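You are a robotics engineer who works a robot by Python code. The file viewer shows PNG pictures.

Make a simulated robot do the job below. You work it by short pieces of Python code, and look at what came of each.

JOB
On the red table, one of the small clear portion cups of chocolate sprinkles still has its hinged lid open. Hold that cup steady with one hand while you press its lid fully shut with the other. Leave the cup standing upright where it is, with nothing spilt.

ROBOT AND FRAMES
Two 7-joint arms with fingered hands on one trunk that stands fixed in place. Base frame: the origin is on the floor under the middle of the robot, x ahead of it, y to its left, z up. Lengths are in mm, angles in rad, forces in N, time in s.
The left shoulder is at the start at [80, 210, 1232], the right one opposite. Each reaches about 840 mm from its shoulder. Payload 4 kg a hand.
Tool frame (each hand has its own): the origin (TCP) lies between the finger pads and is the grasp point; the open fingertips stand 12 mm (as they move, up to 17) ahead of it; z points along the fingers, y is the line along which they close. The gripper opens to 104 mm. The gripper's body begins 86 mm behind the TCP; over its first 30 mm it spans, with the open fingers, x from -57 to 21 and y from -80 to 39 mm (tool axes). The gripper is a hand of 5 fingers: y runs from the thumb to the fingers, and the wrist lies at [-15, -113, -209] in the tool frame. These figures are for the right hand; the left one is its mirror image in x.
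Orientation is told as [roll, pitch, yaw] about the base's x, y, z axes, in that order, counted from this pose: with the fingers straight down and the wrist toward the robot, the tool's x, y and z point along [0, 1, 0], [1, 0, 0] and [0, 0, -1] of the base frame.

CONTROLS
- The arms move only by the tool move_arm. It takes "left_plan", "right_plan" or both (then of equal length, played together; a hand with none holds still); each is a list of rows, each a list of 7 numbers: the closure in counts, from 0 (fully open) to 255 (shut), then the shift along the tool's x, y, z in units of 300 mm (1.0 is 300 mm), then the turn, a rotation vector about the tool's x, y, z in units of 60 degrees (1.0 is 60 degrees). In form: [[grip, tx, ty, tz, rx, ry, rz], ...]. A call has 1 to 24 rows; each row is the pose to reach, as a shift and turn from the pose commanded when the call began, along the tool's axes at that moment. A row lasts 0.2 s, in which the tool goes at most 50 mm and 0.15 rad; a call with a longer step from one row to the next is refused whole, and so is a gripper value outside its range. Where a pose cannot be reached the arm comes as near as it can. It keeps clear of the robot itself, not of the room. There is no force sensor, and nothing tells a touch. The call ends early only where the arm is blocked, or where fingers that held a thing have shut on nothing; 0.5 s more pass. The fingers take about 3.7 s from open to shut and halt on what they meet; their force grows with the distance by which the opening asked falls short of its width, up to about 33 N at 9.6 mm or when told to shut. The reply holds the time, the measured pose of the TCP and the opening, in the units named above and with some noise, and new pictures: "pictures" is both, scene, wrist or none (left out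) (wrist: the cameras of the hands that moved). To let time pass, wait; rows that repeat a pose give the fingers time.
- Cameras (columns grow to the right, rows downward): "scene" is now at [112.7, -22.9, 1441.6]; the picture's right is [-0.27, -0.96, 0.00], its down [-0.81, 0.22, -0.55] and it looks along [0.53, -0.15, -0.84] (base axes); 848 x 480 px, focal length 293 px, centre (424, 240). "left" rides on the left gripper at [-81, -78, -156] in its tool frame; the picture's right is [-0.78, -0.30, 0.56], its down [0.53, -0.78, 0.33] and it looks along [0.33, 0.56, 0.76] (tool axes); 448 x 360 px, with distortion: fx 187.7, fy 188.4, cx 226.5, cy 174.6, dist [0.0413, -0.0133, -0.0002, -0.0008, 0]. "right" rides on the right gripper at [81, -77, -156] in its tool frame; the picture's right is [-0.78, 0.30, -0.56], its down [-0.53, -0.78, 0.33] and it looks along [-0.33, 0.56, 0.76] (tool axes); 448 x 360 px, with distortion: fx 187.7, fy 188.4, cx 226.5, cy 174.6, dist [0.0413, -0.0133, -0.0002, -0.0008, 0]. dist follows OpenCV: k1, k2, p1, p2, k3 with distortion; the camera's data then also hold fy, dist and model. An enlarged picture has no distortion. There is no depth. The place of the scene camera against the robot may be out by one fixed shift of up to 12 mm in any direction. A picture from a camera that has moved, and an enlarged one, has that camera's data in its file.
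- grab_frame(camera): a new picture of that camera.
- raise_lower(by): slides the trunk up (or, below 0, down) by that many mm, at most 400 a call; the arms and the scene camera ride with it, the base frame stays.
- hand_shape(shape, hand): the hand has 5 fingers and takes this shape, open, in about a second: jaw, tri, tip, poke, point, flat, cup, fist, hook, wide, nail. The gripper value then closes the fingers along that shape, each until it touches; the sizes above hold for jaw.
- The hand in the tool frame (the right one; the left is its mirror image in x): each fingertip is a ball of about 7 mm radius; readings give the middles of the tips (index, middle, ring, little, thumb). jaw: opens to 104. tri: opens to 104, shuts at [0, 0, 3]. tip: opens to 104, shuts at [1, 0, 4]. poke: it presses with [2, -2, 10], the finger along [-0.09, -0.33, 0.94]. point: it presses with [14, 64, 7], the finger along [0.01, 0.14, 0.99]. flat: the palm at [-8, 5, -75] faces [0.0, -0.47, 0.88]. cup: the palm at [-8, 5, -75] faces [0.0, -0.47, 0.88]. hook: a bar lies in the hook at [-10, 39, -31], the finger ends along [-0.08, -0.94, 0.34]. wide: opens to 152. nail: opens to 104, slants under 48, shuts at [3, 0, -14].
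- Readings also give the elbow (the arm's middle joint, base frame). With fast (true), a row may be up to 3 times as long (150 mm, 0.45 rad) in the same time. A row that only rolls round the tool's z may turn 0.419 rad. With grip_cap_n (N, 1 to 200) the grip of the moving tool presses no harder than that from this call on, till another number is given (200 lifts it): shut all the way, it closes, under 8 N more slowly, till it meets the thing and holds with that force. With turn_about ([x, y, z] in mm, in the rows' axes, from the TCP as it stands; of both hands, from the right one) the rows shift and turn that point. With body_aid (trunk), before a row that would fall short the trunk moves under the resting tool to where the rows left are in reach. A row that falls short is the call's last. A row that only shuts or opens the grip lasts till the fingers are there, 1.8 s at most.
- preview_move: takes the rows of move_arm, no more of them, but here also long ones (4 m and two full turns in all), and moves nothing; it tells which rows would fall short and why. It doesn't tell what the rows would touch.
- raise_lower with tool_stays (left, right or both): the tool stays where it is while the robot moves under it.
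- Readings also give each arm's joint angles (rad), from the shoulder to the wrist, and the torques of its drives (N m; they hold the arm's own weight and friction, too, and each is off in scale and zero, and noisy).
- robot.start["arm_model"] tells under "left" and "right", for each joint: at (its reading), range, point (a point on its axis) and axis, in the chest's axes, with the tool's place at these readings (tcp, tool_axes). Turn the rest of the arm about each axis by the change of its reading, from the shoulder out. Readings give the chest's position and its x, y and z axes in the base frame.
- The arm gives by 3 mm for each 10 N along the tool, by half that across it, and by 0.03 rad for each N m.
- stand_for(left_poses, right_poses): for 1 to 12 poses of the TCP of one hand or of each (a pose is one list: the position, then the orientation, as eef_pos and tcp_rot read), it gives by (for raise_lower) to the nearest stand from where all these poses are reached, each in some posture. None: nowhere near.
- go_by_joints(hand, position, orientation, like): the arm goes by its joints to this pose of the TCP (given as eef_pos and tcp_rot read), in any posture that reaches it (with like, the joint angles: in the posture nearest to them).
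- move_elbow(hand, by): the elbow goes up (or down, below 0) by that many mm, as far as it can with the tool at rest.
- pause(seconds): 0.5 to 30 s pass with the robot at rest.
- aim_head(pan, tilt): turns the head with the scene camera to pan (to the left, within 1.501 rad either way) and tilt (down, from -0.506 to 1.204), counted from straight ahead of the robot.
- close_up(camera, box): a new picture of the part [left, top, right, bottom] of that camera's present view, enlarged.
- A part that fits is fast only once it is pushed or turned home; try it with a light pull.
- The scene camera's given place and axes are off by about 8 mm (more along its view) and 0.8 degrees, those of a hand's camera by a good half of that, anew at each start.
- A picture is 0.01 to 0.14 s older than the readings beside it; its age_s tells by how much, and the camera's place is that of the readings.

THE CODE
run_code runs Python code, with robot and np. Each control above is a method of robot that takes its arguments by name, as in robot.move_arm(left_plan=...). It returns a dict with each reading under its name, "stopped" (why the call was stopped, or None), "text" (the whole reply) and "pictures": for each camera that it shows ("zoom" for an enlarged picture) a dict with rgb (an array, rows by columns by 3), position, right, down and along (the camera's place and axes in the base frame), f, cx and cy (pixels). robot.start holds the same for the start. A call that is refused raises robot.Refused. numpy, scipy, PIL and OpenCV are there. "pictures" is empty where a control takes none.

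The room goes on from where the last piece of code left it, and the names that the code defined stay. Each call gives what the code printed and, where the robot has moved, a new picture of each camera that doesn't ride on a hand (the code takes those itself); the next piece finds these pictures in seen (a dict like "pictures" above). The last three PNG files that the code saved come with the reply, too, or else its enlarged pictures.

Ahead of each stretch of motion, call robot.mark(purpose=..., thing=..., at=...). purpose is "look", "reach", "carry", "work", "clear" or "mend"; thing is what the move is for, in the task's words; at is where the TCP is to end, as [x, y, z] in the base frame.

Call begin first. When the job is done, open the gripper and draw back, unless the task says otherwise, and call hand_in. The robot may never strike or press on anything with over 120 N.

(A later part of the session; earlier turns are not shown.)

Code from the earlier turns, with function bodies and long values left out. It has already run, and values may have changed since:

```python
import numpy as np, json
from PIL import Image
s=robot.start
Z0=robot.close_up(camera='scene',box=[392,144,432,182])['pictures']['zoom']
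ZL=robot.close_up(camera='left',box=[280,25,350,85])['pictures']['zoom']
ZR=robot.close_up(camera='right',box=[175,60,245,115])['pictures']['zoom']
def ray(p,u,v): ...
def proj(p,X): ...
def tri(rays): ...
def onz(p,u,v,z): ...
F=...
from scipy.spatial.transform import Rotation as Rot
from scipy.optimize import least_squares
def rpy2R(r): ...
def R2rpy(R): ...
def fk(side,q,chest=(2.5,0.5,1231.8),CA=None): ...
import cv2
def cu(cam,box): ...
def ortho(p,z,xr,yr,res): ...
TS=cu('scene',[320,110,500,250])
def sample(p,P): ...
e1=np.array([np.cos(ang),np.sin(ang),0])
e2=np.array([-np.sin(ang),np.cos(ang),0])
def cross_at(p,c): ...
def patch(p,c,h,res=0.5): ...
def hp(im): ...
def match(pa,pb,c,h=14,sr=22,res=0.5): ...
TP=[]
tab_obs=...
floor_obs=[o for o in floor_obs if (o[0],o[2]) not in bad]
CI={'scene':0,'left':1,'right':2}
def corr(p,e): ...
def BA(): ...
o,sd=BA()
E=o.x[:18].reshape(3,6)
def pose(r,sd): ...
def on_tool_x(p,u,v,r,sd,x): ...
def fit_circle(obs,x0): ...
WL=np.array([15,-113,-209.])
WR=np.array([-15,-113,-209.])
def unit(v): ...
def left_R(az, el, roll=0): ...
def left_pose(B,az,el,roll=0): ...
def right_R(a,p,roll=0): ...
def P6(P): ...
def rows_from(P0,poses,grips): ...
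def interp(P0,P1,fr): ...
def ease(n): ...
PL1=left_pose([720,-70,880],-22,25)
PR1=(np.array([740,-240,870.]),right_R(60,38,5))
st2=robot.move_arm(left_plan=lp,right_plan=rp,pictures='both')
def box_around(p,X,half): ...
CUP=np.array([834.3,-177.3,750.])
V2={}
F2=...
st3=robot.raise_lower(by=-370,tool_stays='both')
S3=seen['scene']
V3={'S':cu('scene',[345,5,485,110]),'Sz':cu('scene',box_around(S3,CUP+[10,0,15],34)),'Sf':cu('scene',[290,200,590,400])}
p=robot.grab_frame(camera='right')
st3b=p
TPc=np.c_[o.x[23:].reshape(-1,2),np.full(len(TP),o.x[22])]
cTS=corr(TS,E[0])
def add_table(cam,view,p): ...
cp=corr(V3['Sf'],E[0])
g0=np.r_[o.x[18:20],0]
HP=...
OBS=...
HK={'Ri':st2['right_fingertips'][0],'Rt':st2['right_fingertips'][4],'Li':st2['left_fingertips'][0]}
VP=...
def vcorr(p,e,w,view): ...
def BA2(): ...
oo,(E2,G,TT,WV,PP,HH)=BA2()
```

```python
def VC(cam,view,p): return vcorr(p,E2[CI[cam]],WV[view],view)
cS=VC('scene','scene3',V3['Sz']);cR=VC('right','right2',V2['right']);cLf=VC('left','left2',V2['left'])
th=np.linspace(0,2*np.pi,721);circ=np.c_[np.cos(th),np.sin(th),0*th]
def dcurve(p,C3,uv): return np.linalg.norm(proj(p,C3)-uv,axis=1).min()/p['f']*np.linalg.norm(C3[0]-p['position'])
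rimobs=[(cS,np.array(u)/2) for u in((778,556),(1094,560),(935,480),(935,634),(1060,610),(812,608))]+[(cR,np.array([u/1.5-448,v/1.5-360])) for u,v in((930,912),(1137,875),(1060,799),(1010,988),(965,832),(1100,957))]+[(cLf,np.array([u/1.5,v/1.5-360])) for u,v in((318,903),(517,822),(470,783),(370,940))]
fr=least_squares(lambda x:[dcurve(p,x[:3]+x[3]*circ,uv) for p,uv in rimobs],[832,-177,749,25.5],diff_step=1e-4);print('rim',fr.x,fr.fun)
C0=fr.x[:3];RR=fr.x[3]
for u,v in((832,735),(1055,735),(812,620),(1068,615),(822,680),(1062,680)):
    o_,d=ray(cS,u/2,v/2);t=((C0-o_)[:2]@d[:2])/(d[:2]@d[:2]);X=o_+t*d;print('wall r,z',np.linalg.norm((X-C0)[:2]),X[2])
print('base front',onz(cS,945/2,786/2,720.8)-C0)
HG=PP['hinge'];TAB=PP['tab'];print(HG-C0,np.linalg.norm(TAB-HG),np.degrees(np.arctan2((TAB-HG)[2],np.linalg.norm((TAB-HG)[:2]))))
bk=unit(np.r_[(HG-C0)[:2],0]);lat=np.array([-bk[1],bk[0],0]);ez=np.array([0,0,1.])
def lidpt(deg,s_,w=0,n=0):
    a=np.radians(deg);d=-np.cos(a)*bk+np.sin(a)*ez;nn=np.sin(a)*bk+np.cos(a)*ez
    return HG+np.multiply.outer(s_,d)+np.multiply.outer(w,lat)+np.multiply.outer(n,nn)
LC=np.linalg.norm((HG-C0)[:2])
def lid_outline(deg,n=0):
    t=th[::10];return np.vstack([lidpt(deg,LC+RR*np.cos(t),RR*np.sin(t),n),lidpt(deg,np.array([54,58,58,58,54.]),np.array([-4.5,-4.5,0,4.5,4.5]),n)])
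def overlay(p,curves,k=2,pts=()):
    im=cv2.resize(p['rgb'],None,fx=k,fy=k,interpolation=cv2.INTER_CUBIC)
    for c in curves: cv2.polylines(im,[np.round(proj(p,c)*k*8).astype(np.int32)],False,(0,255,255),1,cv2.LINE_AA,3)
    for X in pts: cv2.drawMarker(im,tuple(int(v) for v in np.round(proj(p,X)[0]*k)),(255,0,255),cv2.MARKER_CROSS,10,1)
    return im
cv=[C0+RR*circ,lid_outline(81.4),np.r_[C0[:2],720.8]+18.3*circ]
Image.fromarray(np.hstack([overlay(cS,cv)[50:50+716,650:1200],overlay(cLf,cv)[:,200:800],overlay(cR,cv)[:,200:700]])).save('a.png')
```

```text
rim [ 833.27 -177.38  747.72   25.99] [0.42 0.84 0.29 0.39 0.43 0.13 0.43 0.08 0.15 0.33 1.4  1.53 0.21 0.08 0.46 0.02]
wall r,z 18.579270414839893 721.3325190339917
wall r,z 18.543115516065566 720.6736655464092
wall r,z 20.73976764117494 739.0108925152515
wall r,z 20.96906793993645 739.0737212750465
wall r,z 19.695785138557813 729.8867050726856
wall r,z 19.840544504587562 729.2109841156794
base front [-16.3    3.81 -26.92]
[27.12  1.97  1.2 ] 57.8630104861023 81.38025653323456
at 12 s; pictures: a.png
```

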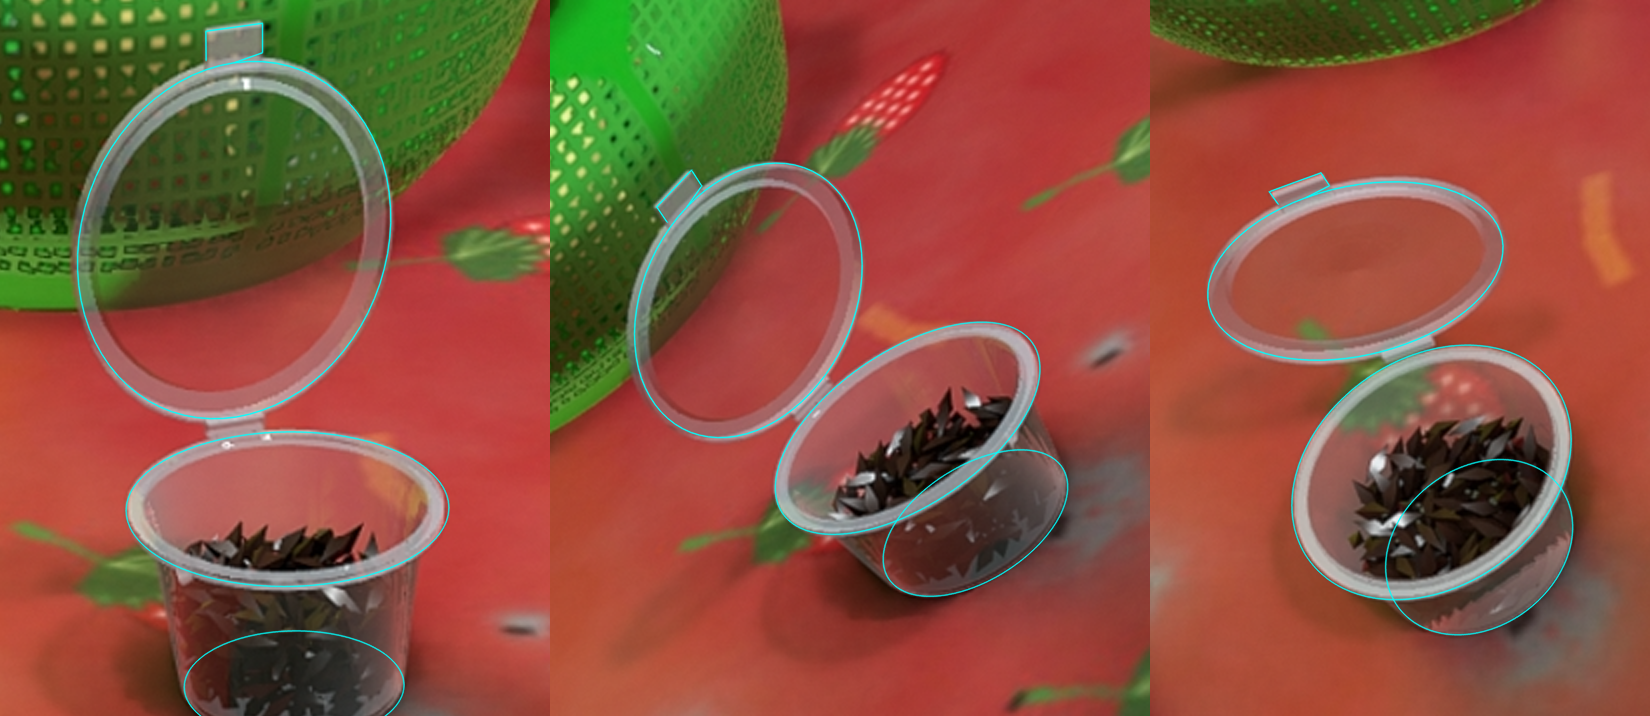

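```python
TZ=720.8
def chain(ps,n=8):
    ps=np.array(ps,float);return np.vstack([np.linspace(a,b,n) for a,b in zip(ps[:-1],ps[1:])])
def body(m):
    B={'palm':np.vstack([chain([(x,36,-76,14),(-15+0.5*(x+17),-30,-114,22)]) for x in(9,-10,-28,-44)]),
       'wrist':chain([(-15,-45,-122,32),(-15,-75,-158,34),(-15,-113,-209,45)]),
       'cam':np.vstack([chain([(15,-80,-163,9),(81,-82,-163,9)]),[[84,-82,-163,22]]])}
    return {k:v*[m,1,1,1] for k,v in B.items()}
def rhand(w):
    d=(72-w)/2
    H={'index':chain([(0.5,43.2-d,4,7),(2.3,45.7-.72*d,-12,8),(4.6,46.6-.4*d,-35.5,9),(9,38,-76,11)]),
       'thumb':chain([(0,-45+d,3.5,8.5),(0,-49+.7*d,-18.5,10),(0,-38+.4*d,-47,12),(0,-20,-84,17)]),
       'middle':chain([(-9,-2.6,-46.7,7),(-9.3,3.6,-32,8.5),(-10.5,31,-31.3,9.5),(-11,38,-76,11)]),
       'ring':chain([(-24.7,-7,-55,7),(-25,-1,-39,8),(-27,26,-36,9),(-28,36,-76,11)]),
       'little':chain([(-36.7,-8,-62,7),(-39,-2,-48,8),(-44,20,-46,9),(-46,30,-80,11)])}
    H.update(body(1));return H
BALL=np.array([-13.4,59.7,3.4])
LH={'index':chain([(*BALL,7),(-12.6,57,-13,8),(-11.5,52,-36,9),(-9,38,-76,11)]),
    'thumb':chain([(-17.7,30.5,-26.5,8.5),(-18,8,-27,10),(-12,-15,-47,12),(0,-20,-84,17)]),
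    'curl':np.vstack([rhand(72)[k]*[-1,1,1,1]-[0,2,4,0] for k in('middle','ring','little')])};LH.update(body(-1))
def place(H,P): return {k:np.c_[v[:,:3]@P[1].T+P[0],v[:,3]] for k,v in H.items()}
def clr(S,Pts):
    r=Pts[:,3] if Pts.shape[1]==4 else np.zeros(len(Pts))
    return float((np.linalg.norm(S[:,None,:3]-Pts[None,:,:3],axis=2)-S[:,3:4]-r[None]).min())
rimP=np.vstack([C0+RR*circ[::6]+[0,0,dz] for dz in(-1.2,1)]);sweep=np.vstack([lid_outline(d,1) for d in range(0,84,3)])
def grasp_pose(a,p,roll,h0,short):
    R=right_R(a,p,roll);ap=np.array([np.cos(np.radians(a)),np.sin(np.radians(a)),0])
    return np.r_[C0[:2],TZ+h0]-short*ap-R@[0,0,4],R
SL=np.array([80.5,211,865.]);SR=np.array([80.5,-209,865.])
for a,p,roll,h0,sh in[(60,40,3,12,3),(65,40,3,12,3),(70,40,3,12,3),(70,42,4,12,3),(70,38,4,12,3),(72,40,4,12.5,3),(50,40,0,12,3),(40,40,0,12,3)]:
    P=grasp_pose(a,p,roll,h0,sh);H=place(rhand(39),P)
    print((a,p,roll,h0,sh),'reach %.0f'%np.linalg.norm(P[0]+P[1]@WR-SR))
    print('  rim',{k:round(clr(H[k],rimP),1) for k in('index','thumb','middle','ring')},'sweep',{k:round(clr(H[k],sweep),1) for k in('index','thumb','middle')},'table',{k:round(float((H[k][:,2]-H[k][:,3]).min()-TZ),1) for k in('index','thumb','ring','little','palm')})
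    for B,el in((lidpt(0,38,3,7),28),(lidpt(81,50,14,9),7)):
        Lh=place(LH,left_pose(B,-27,el));c=sorted((round(clr(Lh[k],H[j]),1),k,j) for k in Lh for j in H);print('  hands',c[:3])
```

```text
(60, 40, 3, 12, 3) reach 565
  rim {'index': 0.1, 'thumb': 3.1, 'middle': 2.2, 'ring': 18.4} sweep {'index': 2.0, 'thumb': 1.9, 'middle': 2.2} table {'index': 6.8, 'thumb': 2.3, 'ring': 9.4, 'little': 2.5, 'palm': 17.6}
  hands [(7.6, 'thumb', 'thumb'), (13.4, 'index', 'thumb'), (20.8, 'index', 'middle')]
  hands [(33.0, 'thumb', 'thumb'), (54.0, 'index', 'index'), (56.9, 'curl', 'thumb')]
(65, 40, 3, 12, 3) reach 576
  rim {'index': 0.0, 'thumb': 3.1, 'middle': 2.2, 'ring': 18.4} sweep {'index': 2.0, 'thumb': 1.9, 'middle': 2.2} table {'index': 6.8, 'thumb': 2.3, 'ring': 9.4, 'little': 2.5, 'palm': 17.6}
  hands [(10.6, 'thumb', 'thumb'), (13.4, 'index', 'thumb'), (21.7, 'index', 'middle')]
  hands [(35.4, 'thumb', 'thumb'), (52.4, 'index', 'index'), (59.5, 'curl', 'thumb')]
(70, 40, 3, 12, 3) reach 588
  rim {'index': 0.0, 'thumb': 3.2, 'middle': 2.2, 'ring': 18.4} sweep {'index': 2.0, 'thumb': 2.0, 'middle': 2.2} table {'index': 6.8, 'thumb': 2.3, 'ring': 9.4, 'little': 2.5, 'palm': 17.6}
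  hands [(13.4, 'thumb', 'thumb'), (13.5, 'index', 'thumb'), (22.7, 'index', 'middle')]
  hands [(37.7, 'thumb', 'thumb'), (50.7, 'index', 'index'), (61.2, 'thumb', 'middle')]
(70, 42, 4, 12, 3) reach 586
  rim {'index': -0.6, 'thumb': 3.4, 'middle': 1.7, 'ring': 17.8} sweep {'index': 1.3, 'thumb': 2.2, 'middle': 1.6} table {'index': 7.2, 'thumb': 1.8, 'ring': 11.5, 'little': 5.2, 'palm': 21.3}
  hands [(12.8, 'thumb', 'thumb'), (13.7, 'index', 'thumb'), (21.8, 'index', 'middle')]
  hands [(37.5, 'thumb', 'thumb'), (49.2, 'index', 'index'), (60.1, 'thumb', 'middle')]
(70, 38, 4, 12, 3) reach 586
  rim {'index': -0.2, 'thumb': 3.9, 'middle': 2.7, 'ring': 19.0} sweep {'index': 1.8, 'thumb': 3.0, 'middle': 2.9} table {'index': 7.3, 'thumb': 1.8, 'ring': 8.2, 'little': 0.5, 'palm': 15.1}
  hands [(14.0, 'index', 'thumb'), (14.7, 'thumb', 'thumb'), (23.3, 'index', 'middle')]
  hands [(38.9, 'thumb', 'thumb'), (51.1, 'index', 'index'), (62.0, 'thumb', 'middle')]
(72, 40, 4, 12.5, 3) reach 591
  rim {'index': -0.7, 'thumb': 3.2, 'middle': 2.2, 'ring': 18.3} sweep {'index': 1.2, 'thumb': 2.2, 'middle': 2.2} table {'index': 7.7, 'thumb': 2.3, 'ring': 10.3, 'little': 3.3, 'palm': 18.7}
  hands [(13.6, 'index', 'thumb'), (14.5, 'thumb', 'thumb'), (22.8, 'index', 'middle')]
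  hands [(38.7, 'thumb', 'thumb'), (49.2, 'index', 'index'), (61.4, 'thumb', 'middle')]
(50, 40, 0, 12, 3) reach 554
  rim {'index': 1.3, 'thumb': 1.8, 'middle': 2.3, 'ring': 18.4} sweep {'index': 3.4, 'thumb': 2.1, 'middle': 2.3} table {'index': 5.4, 'thumb': 3.8, 'ring': 8.0, 'little': 1.4, 'palm': 15.7}
  hands [(1.0, 'thumb', 'thumb'), (3.5, 'cam', 'wrist'), (12.1, 'index', 'thumb')]
  hands [(26.9, 'thumb', 'thumb'), (30.5, 'cam', 'wrist'), (50.1, 'curl', 'thumb')]
(40, 40, 0, 12, 3) reach 546
  rim {'index': 1.3, 'thumb': 1.8, 'middle': 2.2, 'ring': 18.4} sweep {'index': 3.4, 'thumb': 4.0, 'middle': 2.3} table {'index': 5.4, 'thumb': 3.8, 'ring': 8.0, 'little': 1.4, 'palm': 15.7}
  hands [(-32.2, 'cam', 'wrist'), (-5.2, 'thumb', 'thumb'), (10.6, 'index', 'thumb')]
  hands [(-0.9, 'cam', 'wrist'), (21.7, 'thumb', 'thumb'), (44.3, 'curl', 'thumb')]
at 12 s; pictures: none, as the robot has not moved
```

```python
def readings(n=8):
    rs=[robot.grab_frame(camera='left') for _ in range(n)];out=dict(rs[-1])
    for k in('left_eef_pos','left_tcp_rot','right_eef_pos','right_tcp_rot','left_joint torques','right_joint torques'):
        if k in rs[0]: out[k]=np.mean([r[k] for r in rs],0);out[k+'_sd']=np.std([r[k] for r in rs],0)
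    return out
rd=readings();print({k:v for k,v in rd.items() if 'pos' in k or 'rot' in k or k=='time'}, rd.keys())
bowl=np.vstack([np.array([766.4,164.2,z])+r_*circ[::4] for z,r_ in((835,166),(822,166),(780,145),(730,120))])
colander=np.vstack([np.array([1042,-189,z])+r_*circ[::4] for z,r_ in((830,120),(780,105),(725,75))])
spoon=chain([(842,-96,730,22),(800,-84,728,9),(684,-40,725,8)],15)
def report(H,poses,extra={},W=None,S=None):
    out={}
    for P in poses:
        Hh=place(H,P)
        if W is not None:
            w=P[0]+P[1]@W;m=(w+S)/2;h=np.sqrt(max(0,300.7**2-np.linalg.norm(w-S)**2/4));Hh['fore']=chain([(*w,45),(*(m-[0,0,h]),45)])
        A=np.vstack(list(Hh.values()))
        for k,v in {'bowl':bowl,'colander':colander,'spoon':spoon,'rim':rimP,**extra}.items(): out[k]=min(out.get(k,1e9),round(clr(A,v),1))
        out['table']=min(out.get('table',1e9),round(float((A[:,2]-A[:,3])[A[:,0]>570].min()-TZ),1))
    return out
PG=grasp_pose(66,41.5,1.5,12,3.5);apv=np.array([np.cos(np.radians(66)),np.sin(np.radians(66)),0])
PR2=(PG[0]-28*apv+[0,0,14],PG[1]);PL2=left_pose([785,-112,838],-24.5,13)
rps=interp(PR1,PR2,ease(8));lps=interp(PL1,PL2,ease(8))
print(report(rhand(72),rps+interp(PR2,PG,ease(6)),{'lid':lid_outline(81.4)},WR,SR))
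print(report(LH,lps,{'lid':lid_outline(81.4)},WL,SL))
print([round(clr(np.vstack(list(place(LH,a).values())),np.vstack(list(place(rhand(72),b).values()))),1) for a,b in zip(lps,rps)])
lp=rows_from(PL1,lps,0);rp=rows_from(PR1,rps,75)
print(robot.preview_move(left_plan=lp,right_plan=rp)['text'],PR2[0],PR2[0]+PR2[1]@st3['right_fingertips'][0])
```

```text
{} dict_keys(['stopped', 'text', 'taken', 'pictures'])
{'bowl': 176.6, 'colander': 68.6, 'spoon': 53.4, 'rim': 2.3, 'lid': 11.9, 'table': 2.7}
{'bowl': 31.1, 'colander': 141.5, 'spoon': 90.9, 'rim': 98.0, 'lid': 85.4, 'table': 99.0}
[127.8, 121.1, 113.8, 107.7, 104.0, 102.7, 102.6, 102.5]
every row is in reach
left fingertips at the last pose, as now bent (base frame): [[786.0, -111.0, 839.0], [708.0, -62.0, 847.0], [709.0, -45.0, 849.0], [709.0, -33.0, 853.0], [746.0, -103.0, 846.0]]
right fingertips at the last pose, as now bent (base frame): [[859.0, -225.0, 749.0], [798.0, -246.0, 775.0], [788.0, -260.0, 768.0], [782.0, -271.0, 764.0], [778.0, -190.0, 747.0]] [ 819.18 -208.86  749.45] [ 859.91 -223.68  748.43]
at 12 s; pictures: scene
```

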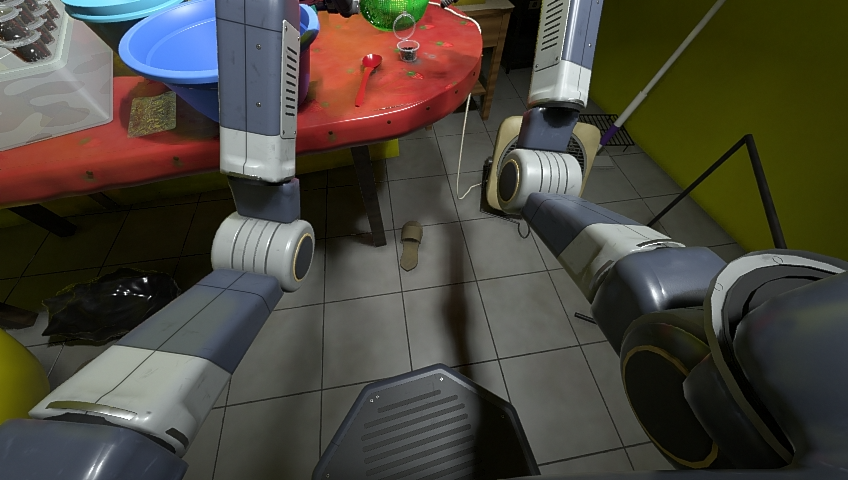

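```python
robot.mark(purpose='reach',thing='open portion cup of chocolate sprinkles',at=[float(v) for v in PR2[0]])
st4=robot.move_arm(left_plan=lp,right_plan=rp,pictures='both');print(st4['text'],st4['stopped'])
print(P6(PL2),P6(PR2))
def look(st,hs=40,hl=45,hr=62,off=(0,0,0)):
    V={}
    for cam,h in(('scene',hs),('left',hl),('right',hr)):
        p=st['pictures'][cam] if cam in st['pictures'] else robot.grab_frame(camera=cam)['pictures'][cam]
        V[cam]=cu(cam,box_around(p,C0+off,h));V[cam+'_full']=p
    return V
def show(V):
    Image.fromarray(V['scene']['rgb']).resize((1696,960),Image.LANCZOS).save('a.png')
    Image.fromarray(np.hstack([V['left']['rgb'],V['right']['rgb']])).resize((1792,716),Image.LANCZOS).save('b.png')
V4=look(st4,off=(0,-30,0),hl=52,hr=72);show(V4)
```

```text
time: 14.8
left_eef_pos: [746.0, -82.4, 806.3]
left_tcp_rot: [0.027, -0.665, -0.341]
left_gripper_width: 0.0
left_shape: point
left_fingertips: [[-13.3, 59.7, 3.3], [9.5, -7.1, -57.9], [25.1, -9.5, -61.7], [37.4, -9.6, -67.8], [-17.7, 30.5, -26.5]]
left_joint angles: [-0.349, 1.148, -0.168, 1.009, -0.073, -0.85, 0.197]
left_joint torques: [0.04, 17.73, 0.92, 6.09, -0.2, 1.31, 0.05]
left_elbow: [331.5, 121.0, 724.6]
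right_eef_pos: [819.8, -211.2, 748.8]
right_tcp_rot: [0.843, -0.03, -0.418]
right_gripper_width: 71.7
right_shape: tip
right_fingertips: [[0.4, 43.2, 3.7], [-9.1, -2.6, -46.7], [-24.7, -7.2, -55.1], [-36.7, -8.2, -62.2], [-0.1, -45.0, 3.3]]
right_joint angles: [0.138, 1.342, 0.182, 0.508, 0.417, -0.981, 0.367]
right_joint torques: [0.0, 18.62, 0.11, 6.0, 0.6, 0.93, 0.03]
right_elbow: [369.3, -246.2, 778.8]
left joints allow a turn about the tool's z of: [1.396, -1.396]
right joints allow a turn about the tool's z of: [0.524, -0.524]
trunk travel left (down, up): [-237.0, 603.0]
chest position: [3.9, 0.1, 865.6]
chest axes: [[1.0, 0.0, -0.0038], [0.0, 1.0, 0.0009], [0.0038, -0.0009, 1.0]]
head pan, tilt: [-0.272, 0.988] None
[742.992497678034, -82.77894128290102, 804.2848776344816, 0.02943800252651438, -0.6621928456353812, -0.34496567563833547] [819.1765453247983, -208.86484410344917, 749.449571939498, 0.8464846872172499, -0.02617993877991487, -0.4188790204786391]
at 15 s; pictures: scene, a.png, b.png
```

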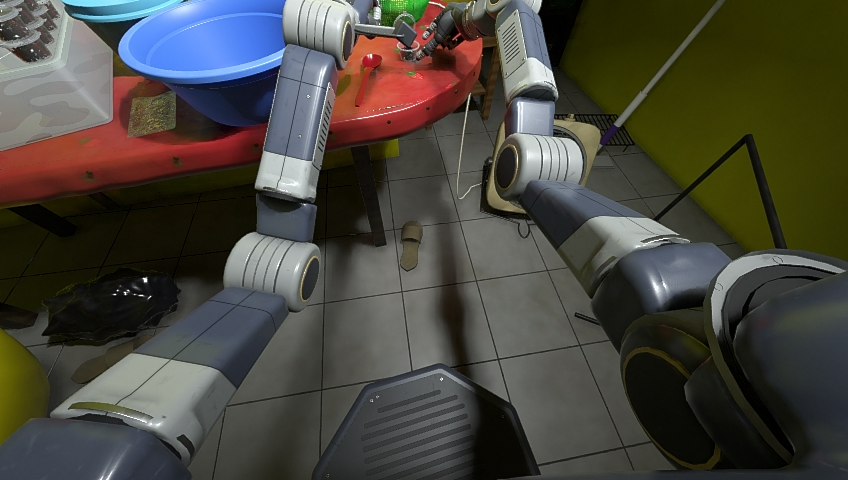

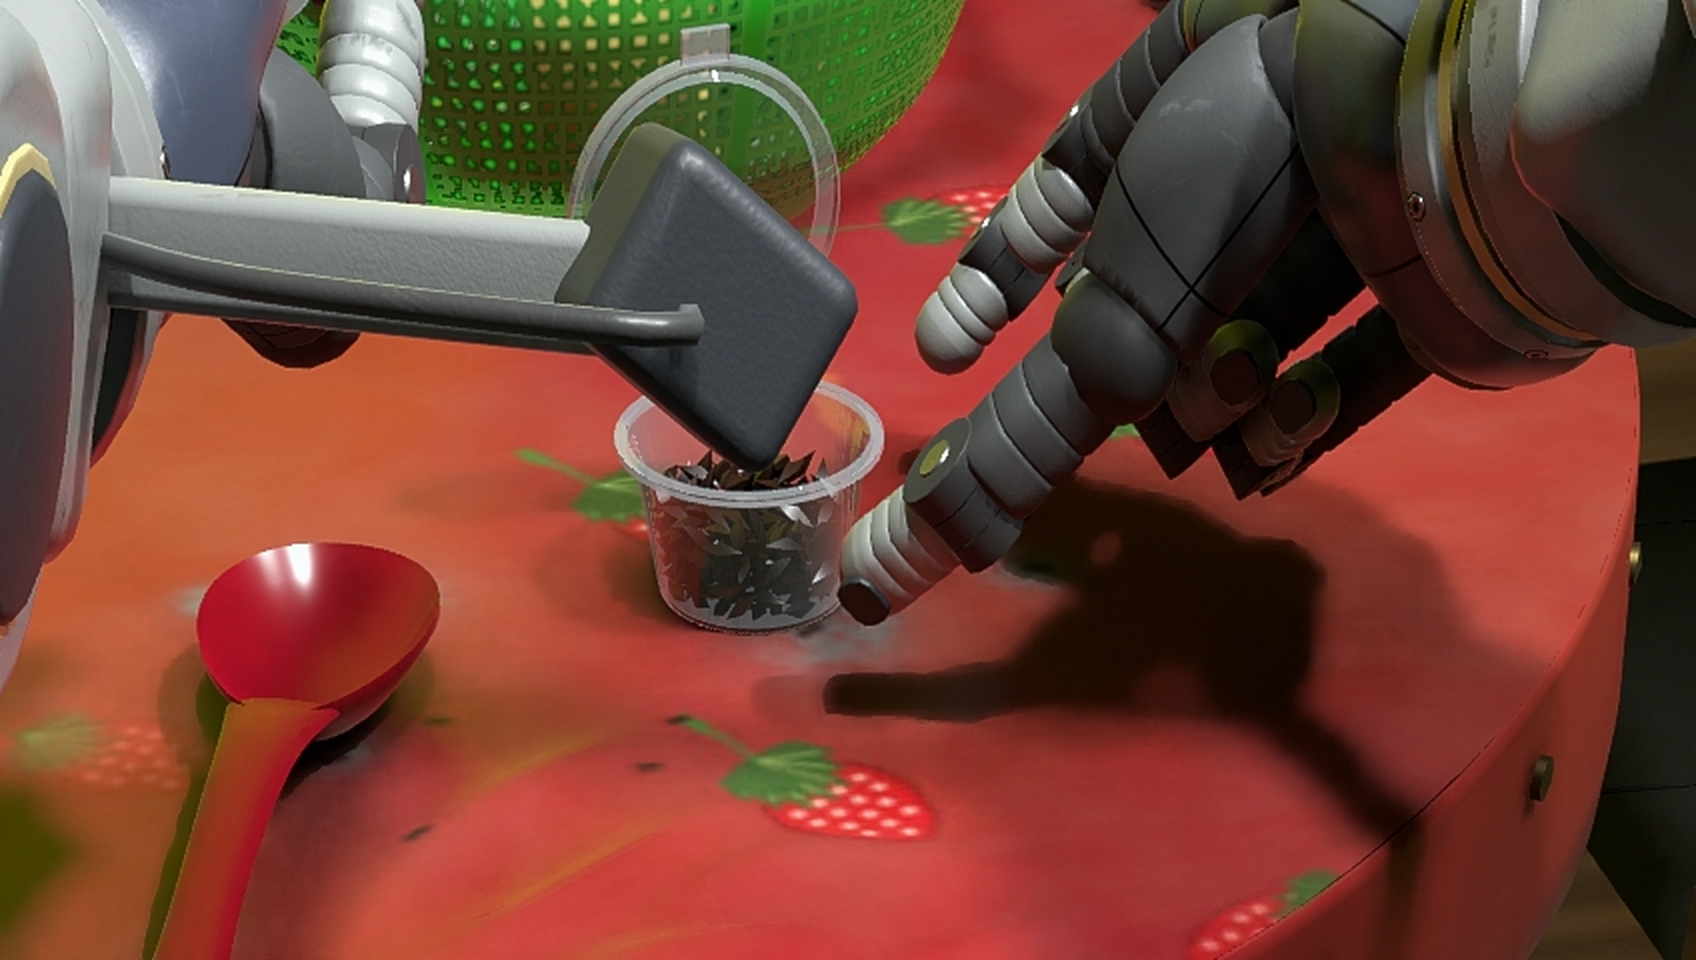

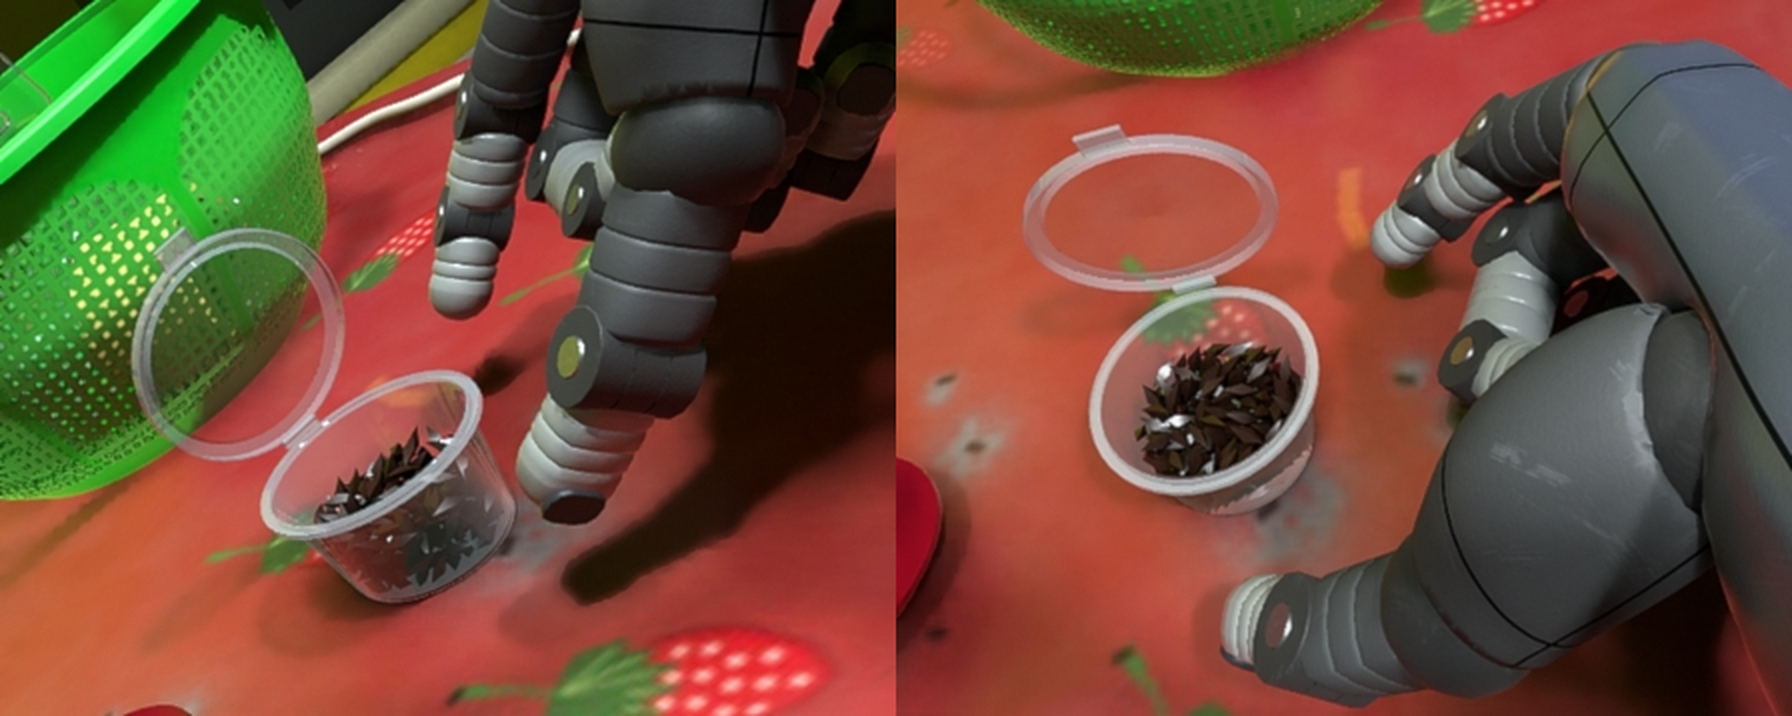

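```python
E=E2
VP['left4']=pose(st4,'left');VP['right4']=pose(st4,'right')
def addp(n,V,key,sc=None,l=None,r=None,sg=(.0008,.002,.002)):
    if sc: OBS.append(('scene','scene%s'%n,V['scene'],key,np.array(sc)/2,sg[0]))
    if l: OBS.append(('left','left%s'%n,V['left'],key,np.array(l)/2,sg[1]))
    if r: OBS.append(('right','right%s'%n,V['right'],key,(np.array(r)-[896,0])/2,sg[2]))
addp(4,V4,('p','hinge'),None,(302,431),(1194,284));addp(4,V4,('p','tab'),(705,27),(168,241),(1097,131))
addp(4,V4,('p','s1'),None,None,(1407,378))
addp(4,V4,('h','Ri','right4'),(949,339),(460,288),(1398,241));addp(4,V4,('h','Rt','right4'),(877,573),(565,472))
addp(4,V4,('h','RtIP','right4'),(935,458),(568,356),(1280,624));addp(4,V4,('h','RmDIP','right4'),None,(576,199),(1462,349))
addp(4,V4,('h','RmPIP','right4'),None,(541,160),(1498,235));addp(4,V4,('h','RiPIP','right4'),None,(461,113),(1476,127));addp(4,V4,('h','RiDIP','right4'),None,(440,221),(1415,181))
addp(4,V4,('h','ringlow','right4'),(1172,478),(760,234));addp(4,V4,('h','littlelow','right4'),(1243,498),(848,200))
cTS=VC('scene','scene0',TS)
for c in('scene','left','right'): add_table(c,c+'4',V4[c])
oo,(E2,G,TT,WV,PP,HH)=BA2()
print(oo.cost,len(OBS),E2*[1,1,1,57.3,57.3,57.3],G)
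for d in(WV,PP,HH):
    for k,v in d.items(): print(k,v*([1,1,1,57.3,57.3,57.3] if len(v)==6 else 1))
t,R=VP['right4'];w=WV['right4'];Rt=Rot.from_rotvec(w[3:]).as_matrix()@R;tt=t+w[:3]
for k in HH: print(k,tt+Rt@HH[k])
```

```text
scene4 [(6, [-0.8, 0.1]), (7, [-0.7, 0.2]), (12, [0.0, -0.0]), (13, [0.8, -0.2])]
left4 []
right4 [(3, [-0.2, 0.2])]
61.55995512440403 215 [[-8.65  2.68  6.22 -0.32  0.14 -0.23]
 [-0.23  0.73  7.15  0.23  0.07  0.13]
 [ 2.49  1.6  -1.48  0.04  0.04 -0.11]] [571.85 -57.28  -0.11 298.04 720.81]
left0 [-0.49 -1.07 -0.96  0.05 -0.04 -0.12]
left2 [ 1.29  0.66 -0.4  -0.04  0.08  0.02]
left4 [-0.16 -0.48  0.47 -0.02 -0.01 -0.  ]
right0 [-1.67  0.25 -0.87 -0.24 -0.02  0.05]
right2 [ 0.03 -0.32  0.81  0.28 -0.05  0.07]
right3 [ 0.05  0.28  0.52  0.02  0.   -0.  ]
right4 [ 0.7   0.27  0.04 -0.02  0.02 -0.05]
scene0 [ 0.03 -0.08  0.18 -0.   -0.   -0.01]
scene2 [ 0.08  0.11 -0.04  0.   -0.    0.01]
scene3 [-0.04  0.03 -0.05  0.   -0.    0.  ]
scene4 [-0.07 -0.03 -0.09  0.    0.01 -0.  ]
hinge [ 860.49 -176.16  748.77]
s1 [ 842.03 -219.72  720.4 ]
s2 [ 826.82 -233.99  720.54]
tab [ 851.94 -176.88  806.03]
Li [-13.61  59.76   3.76]
Ri [ 0.71 42.92  3.91]
RiDIP [  9.7   46.63 -12.04]
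RiPIP [ 13.01  46.92 -35.73]
RmDIP [ -1.43   4.32 -31.64]
RmPIP [ -1.78  31.49 -31.33]
Rt [  0.67 -44.79   3.35]
RtIP [  9.96 -49.17 -19.33]
littlelow [-41.29  -8.67 -42.97]
ringlow [-31.15  -6.11 -33.68]
Li [ 872.87 -241.09  737.96]
Ri [ 861.12 -225.3   748.05]
RiDIP [ 861.63 -232.01  765.48]
RiPIP [ 855.11 -246.04  783.72]
RmDIP [ 813.91 -234.88  768.95]
RmPIP [ 838.73 -245.93  769.29]
Rt [ 780.84 -190.05  745.78]
RtIP [ 771.87 -197.82  767.67]
littlelow [ 788.42 -261.83  746.37]
ringlow [ 796.28 -250.36  747.83]
at 15 s; pictures: none, as the robot has not moved
```

```python
sh=PP['hinge']-HG;C0=C0+sh;HG=PP['hinge'].copy();rimP=rimP+sh;sweep=sweep+sh;E=E2
PG=grasp_pose(66,41.5,1.5,12.7,3.5);dl=PG[0]-tt;print(dl)
PR3=(PR2[0]+dl,PR2[1])
ps=[(PR2[0]+dl*np.array([f,f,g]),PR2[1]) for f,g in zip([.15,.42,.72,.92,1],[.25,.6,.88,1,1])]
robot.mark(purpose='reach',thing='open portion cup of chocolate sprinkles',at=[float(v) for v in PG[0]])
st5=robot.move_arm(right_plan=rows_from(PR2,ps,[75,85,95,105,110]),grip_cap_n=5,pictures='both');print(st5['text'],st5['stopped'])
V5=look(st5,off=(0,-15,0),hl=45,hr=65);show(V5)
```

```text
[ 10.17  26.88 -12.69]
time: 16.2
left_eef_pos: [746.0, -82.3, 806.4]
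left_tcp_rot: [0.025, -0.666, -0.343]
left_gripper_width: 0.0
left_shape: point
left_fingertips: [[-13.3, 59.7, 3.3], [9.5, -7.1, -57.9], [25.1, -9.5, -61.7], [37.4, -9.6, -67.8], [-17.7, 30.5, -26.5]]
left_joint angles: [-0.349, 1.148, -0.168, 1.009, -0.073, -0.85, 0.197]
left_joint torques: [-0.04, 17.49, 0.76, 6.12, -0.18, 1.29, 0.0]
left_elbow: [331.5, 121.0, 724.6]
right_eef_pos: [829.0, -182.7, 737.7]
right_tcp_rot: [0.843, -0.03, -0.418]
right_gripper_width: 58.6
right_shape: tip
right_fingertips: [[0.5, 35.8, 4.3], [-9.1, -2.6, -46.7], [-24.7, -7.2, -55.1], [-37.6, -7.4, -62.3], [0.0, -36.9, 3.6]]
right_joint angles: [0.096, 1.349, 0.171, 0.452, 0.4, -0.911, 0.391]
right_joint torques: [0.01, 18.97, 0.04, 6.0, 0.55, 0.88, -0.01]
right_elbow: [366.8, -236.7, 778.7]
right joints allow a turn about the tool's z of: [0.524, -0.524]
trunk travel left (down, up): [-237.0, 603.0]
chest position: [3.9, 0.1, 865.6]
chest axes: [[1.0, 0.0, -0.0038], [0.0, 1.0, 0.0008], [0.0038, -0.0008, 1.0]]
head pan, tilt: [-0.272, 0.988] None
at 16 s; pictures: scene, a.png, b.png
```

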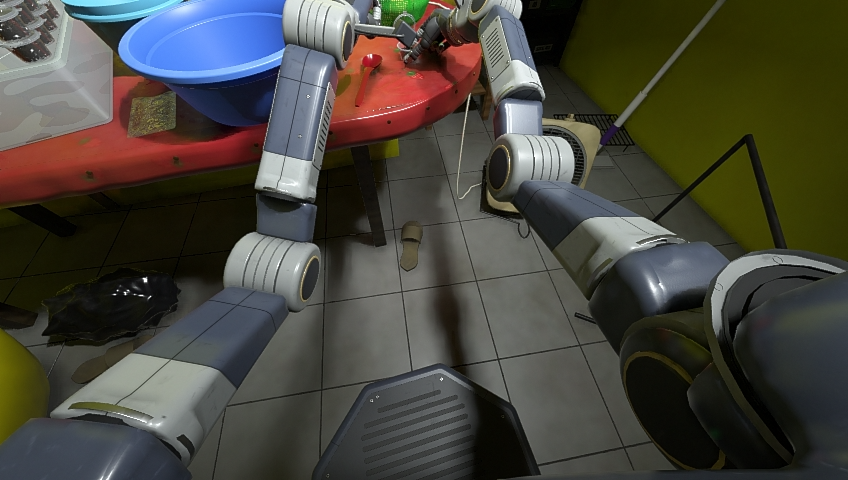

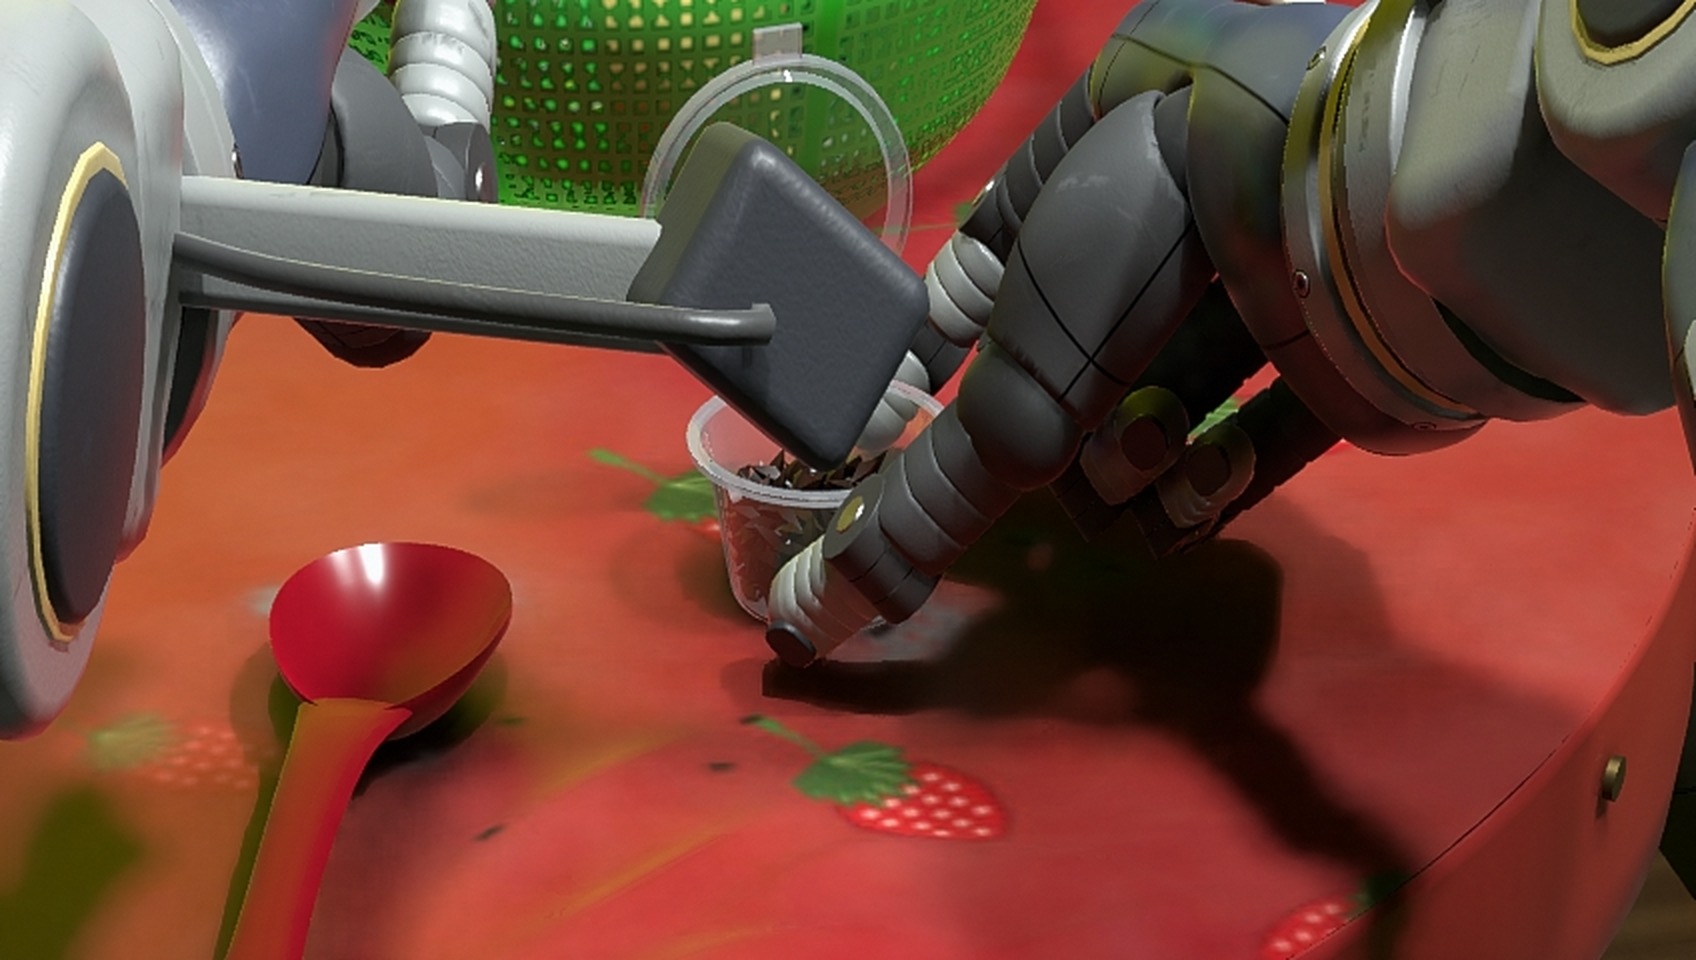

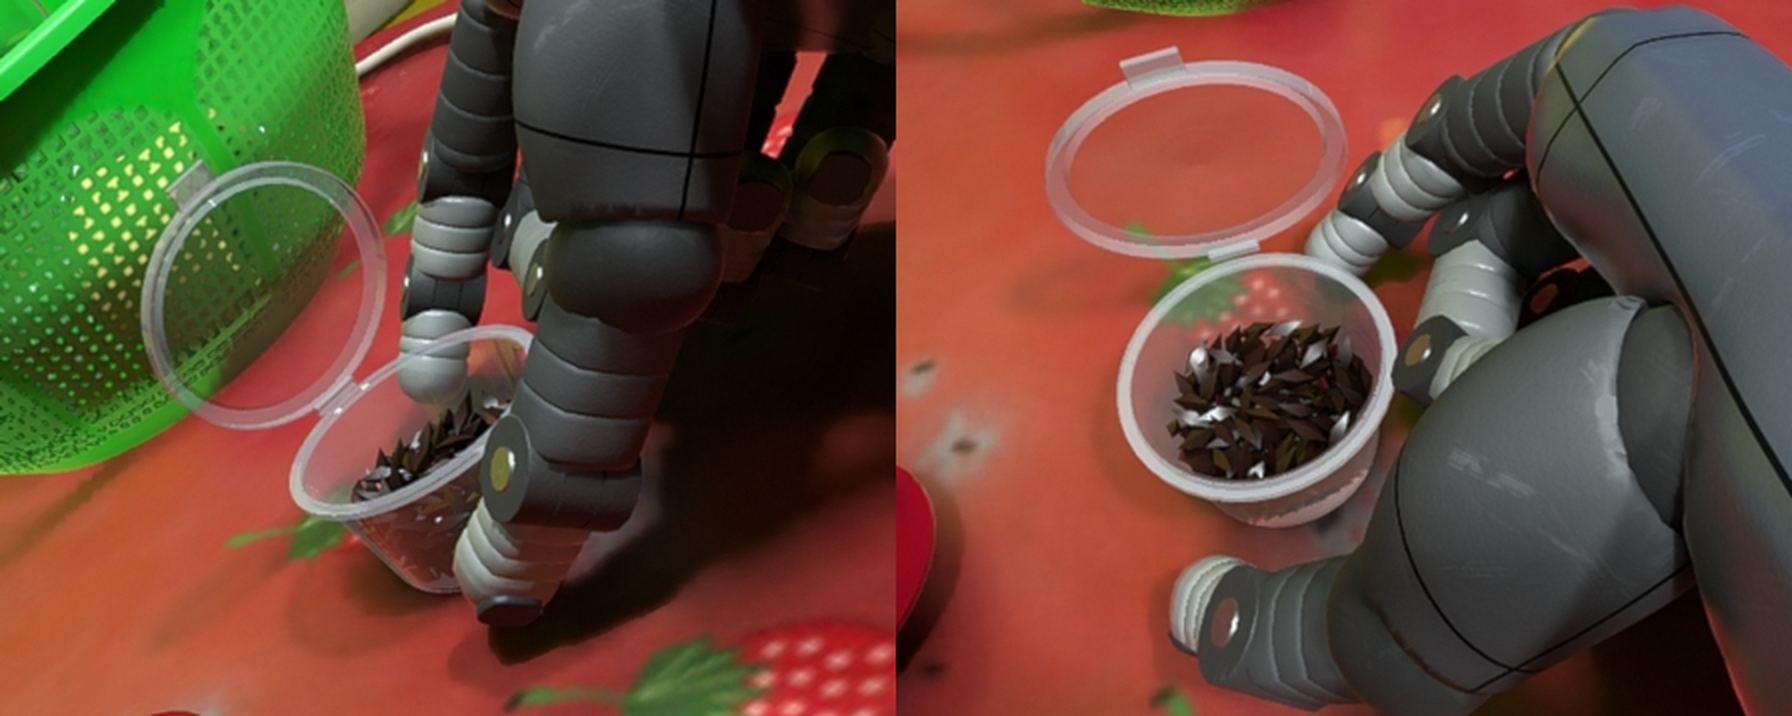

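```python
VP['left5']=pose(st5,'left');VP['right5']=pose(st5,'right')
addp(5,V5,('p','hinge'),None,(339,397),(1234,250));addp(5,V5,('p','tab'),(777,27),(182,175),(1148,55))
addp(5,V5,('h','Ri5','right5'),(872,418),(433,372),(1337,248));addp(5,V5,('h','Rt5','right5'),(803,618),(503,576))
HK['Ri5']=st5['right_fingertips'][0];HK['Rt5']=st5['right_fingertips'][4]
addp(5,V5,('h','RtIP5','right5'),(850,513),(502,470),(1225,623));addp(5,V5,('h','RmDIP','right5'),None,(533,277),(1418,350))
addp(5,V5,('h','RmPIP','right5'),None,(503,225),(1460,220));addp(5,V5,('h','RiDIP5','right5'),None,(406,293),(1358,180))
for c in('scene','left','right'): add_table(c,c+'5',V5[c])
oo,(E2,G,TT,WV,PP,HH)=BA2();print(oo.cost,G,PP['hinge'],WV['right5'],WV['left5'])
sh=PP['hinge']-HG;C0=C0+sh;HG=PP['hinge'].copy();rimP=rimP+sh;sweep=sweep+sh;E=E2
t,R=VP['right5'];w=WV['right5'];Rt=Rot.from_rotvec(w[3:]).as_matrix()@R;tt=t+w[:3]
yv=np.array([apv[1],-apv[0],0])
for k in('Ri5','Rt5','RtIP5','RiDIP5','RmDIP','littlelow'):
    X=tt+Rt@HH[k];print(k,HH[k],'along, across, height',np.array([(X-C0)@apv,(X-C0)@yv,X[2]-G[4]]))
```

```text
scene5 [(7, [-0.8, -0.6]), (12, [-0.0, -0.8]), (13, [0.8, -1.2])]
left5 []
right5 []
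84.4149412668324 [571.84 -56.97  -0.11 298.02 720.92] [ 860.31 -175.84  748.7 ] [-0.63  0.44  0.17 -0.    0.   -0.  ] [ 0.27 -0.2   0.17  0.   -0.    0.  ]
Ri5 [ 0.1  37.58  3.79] along, across, height [-3.1  35.05 15.62]
Rt5 [  0.04 -37.05   4.  ] along, across, height [ -3.02 -39.55  13.21]
RtIP5 [  8.92 -43.4  -18.52] along, across, height [-13.93 -46.54  34.62]
RiDIP5 [ 7.86 46.2  -9.19] along, across, height [-7.62 43.23 30.3 ]
RmDIP [ -1.29   4.01 -31.84] along, across, height [-30.64   0.82  37.28]
littlelow [-40.82  -9.54 -43.11] along, across, height [-65.37 -12.05  14.88]
at 16 s; pictures: none, as the robot has not moved
```

```python
PR4=(PR3[0]+1.5*yv-1.3*apv+[0,0,-1.3],PR3[1])
robot.mark(purpose='work',thing='hold the portion cup steady',at=[float(v) for v in PR4[0]])
st6=robot.move_arm(right_plan=rows_from(PR3,[PR4,PR4],[125,255]),grip_cap_n=5,pictures='both');print(st6['text'],st6['stopped'])
V6=look(st6,off=(0,-15,0),hl=45,hr=65);show(V6)
```

```text
time: 17.9
left_eef_pos: [746.0, -82.4, 806.3]
left_tcp_rot: [0.029, -0.667, -0.344]
left_gripper_width: 0.0
left_shape: point
left_fingertips: [[-13.3, 59.7, 3.3], [9.5, -7.1, -57.9], [25.1, -9.5, -61.7], [37.4, -9.6, -67.8], [-17.7, 30.5, -26.5]]
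left_joint angles: [-0.349, 1.148, -0.168, 1.009, -0.073, -0.85, 0.197]
left_joint torques: [0.1, 17.58, 0.69, 5.89, -0.2, 1.29, 0.01]
left_elbow: [331.5, 121.0, 724.6]
right_eef_pos: [830.0, -184.9, 737.0]
right_tcp_rot: [0.843, -0.031, -0.417]
right_gripper_width: 37.3
right_shape: tip
right_fingertips: [[-0.5, 22.7, 4.6], [-8.8, -4.7, -50.6], [-24.9, -7.1, -58.9], [-36.1, -8.1, -65.1], [-0.2, -26.8, 2.4]]
right_joint angles: [0.099, 1.358, 0.175, 0.431, 0.405, -0.901, 0.379]
right_joint torques: [0.33, 19.88, 0.52, 5.75, 0.67, 1.03, -0.08]
right_elbow: [367.4, -235.2, 782.6]
right joints allow a turn about the tool's z of: [0.524, -0.524]
trunk travel left (down, up): [-237.0, 603.0]
chest position: [3.9, 0.1, 865.6]
chest axes: [[1.0, 0.0, -0.0039], [0.0, 1.0, 0.0008], [0.0039, -0.0008, 1.0]]
head pan, tilt: [-0.272, 0.988] None
at 19 s; pictures: scene, a.png, b.png
```

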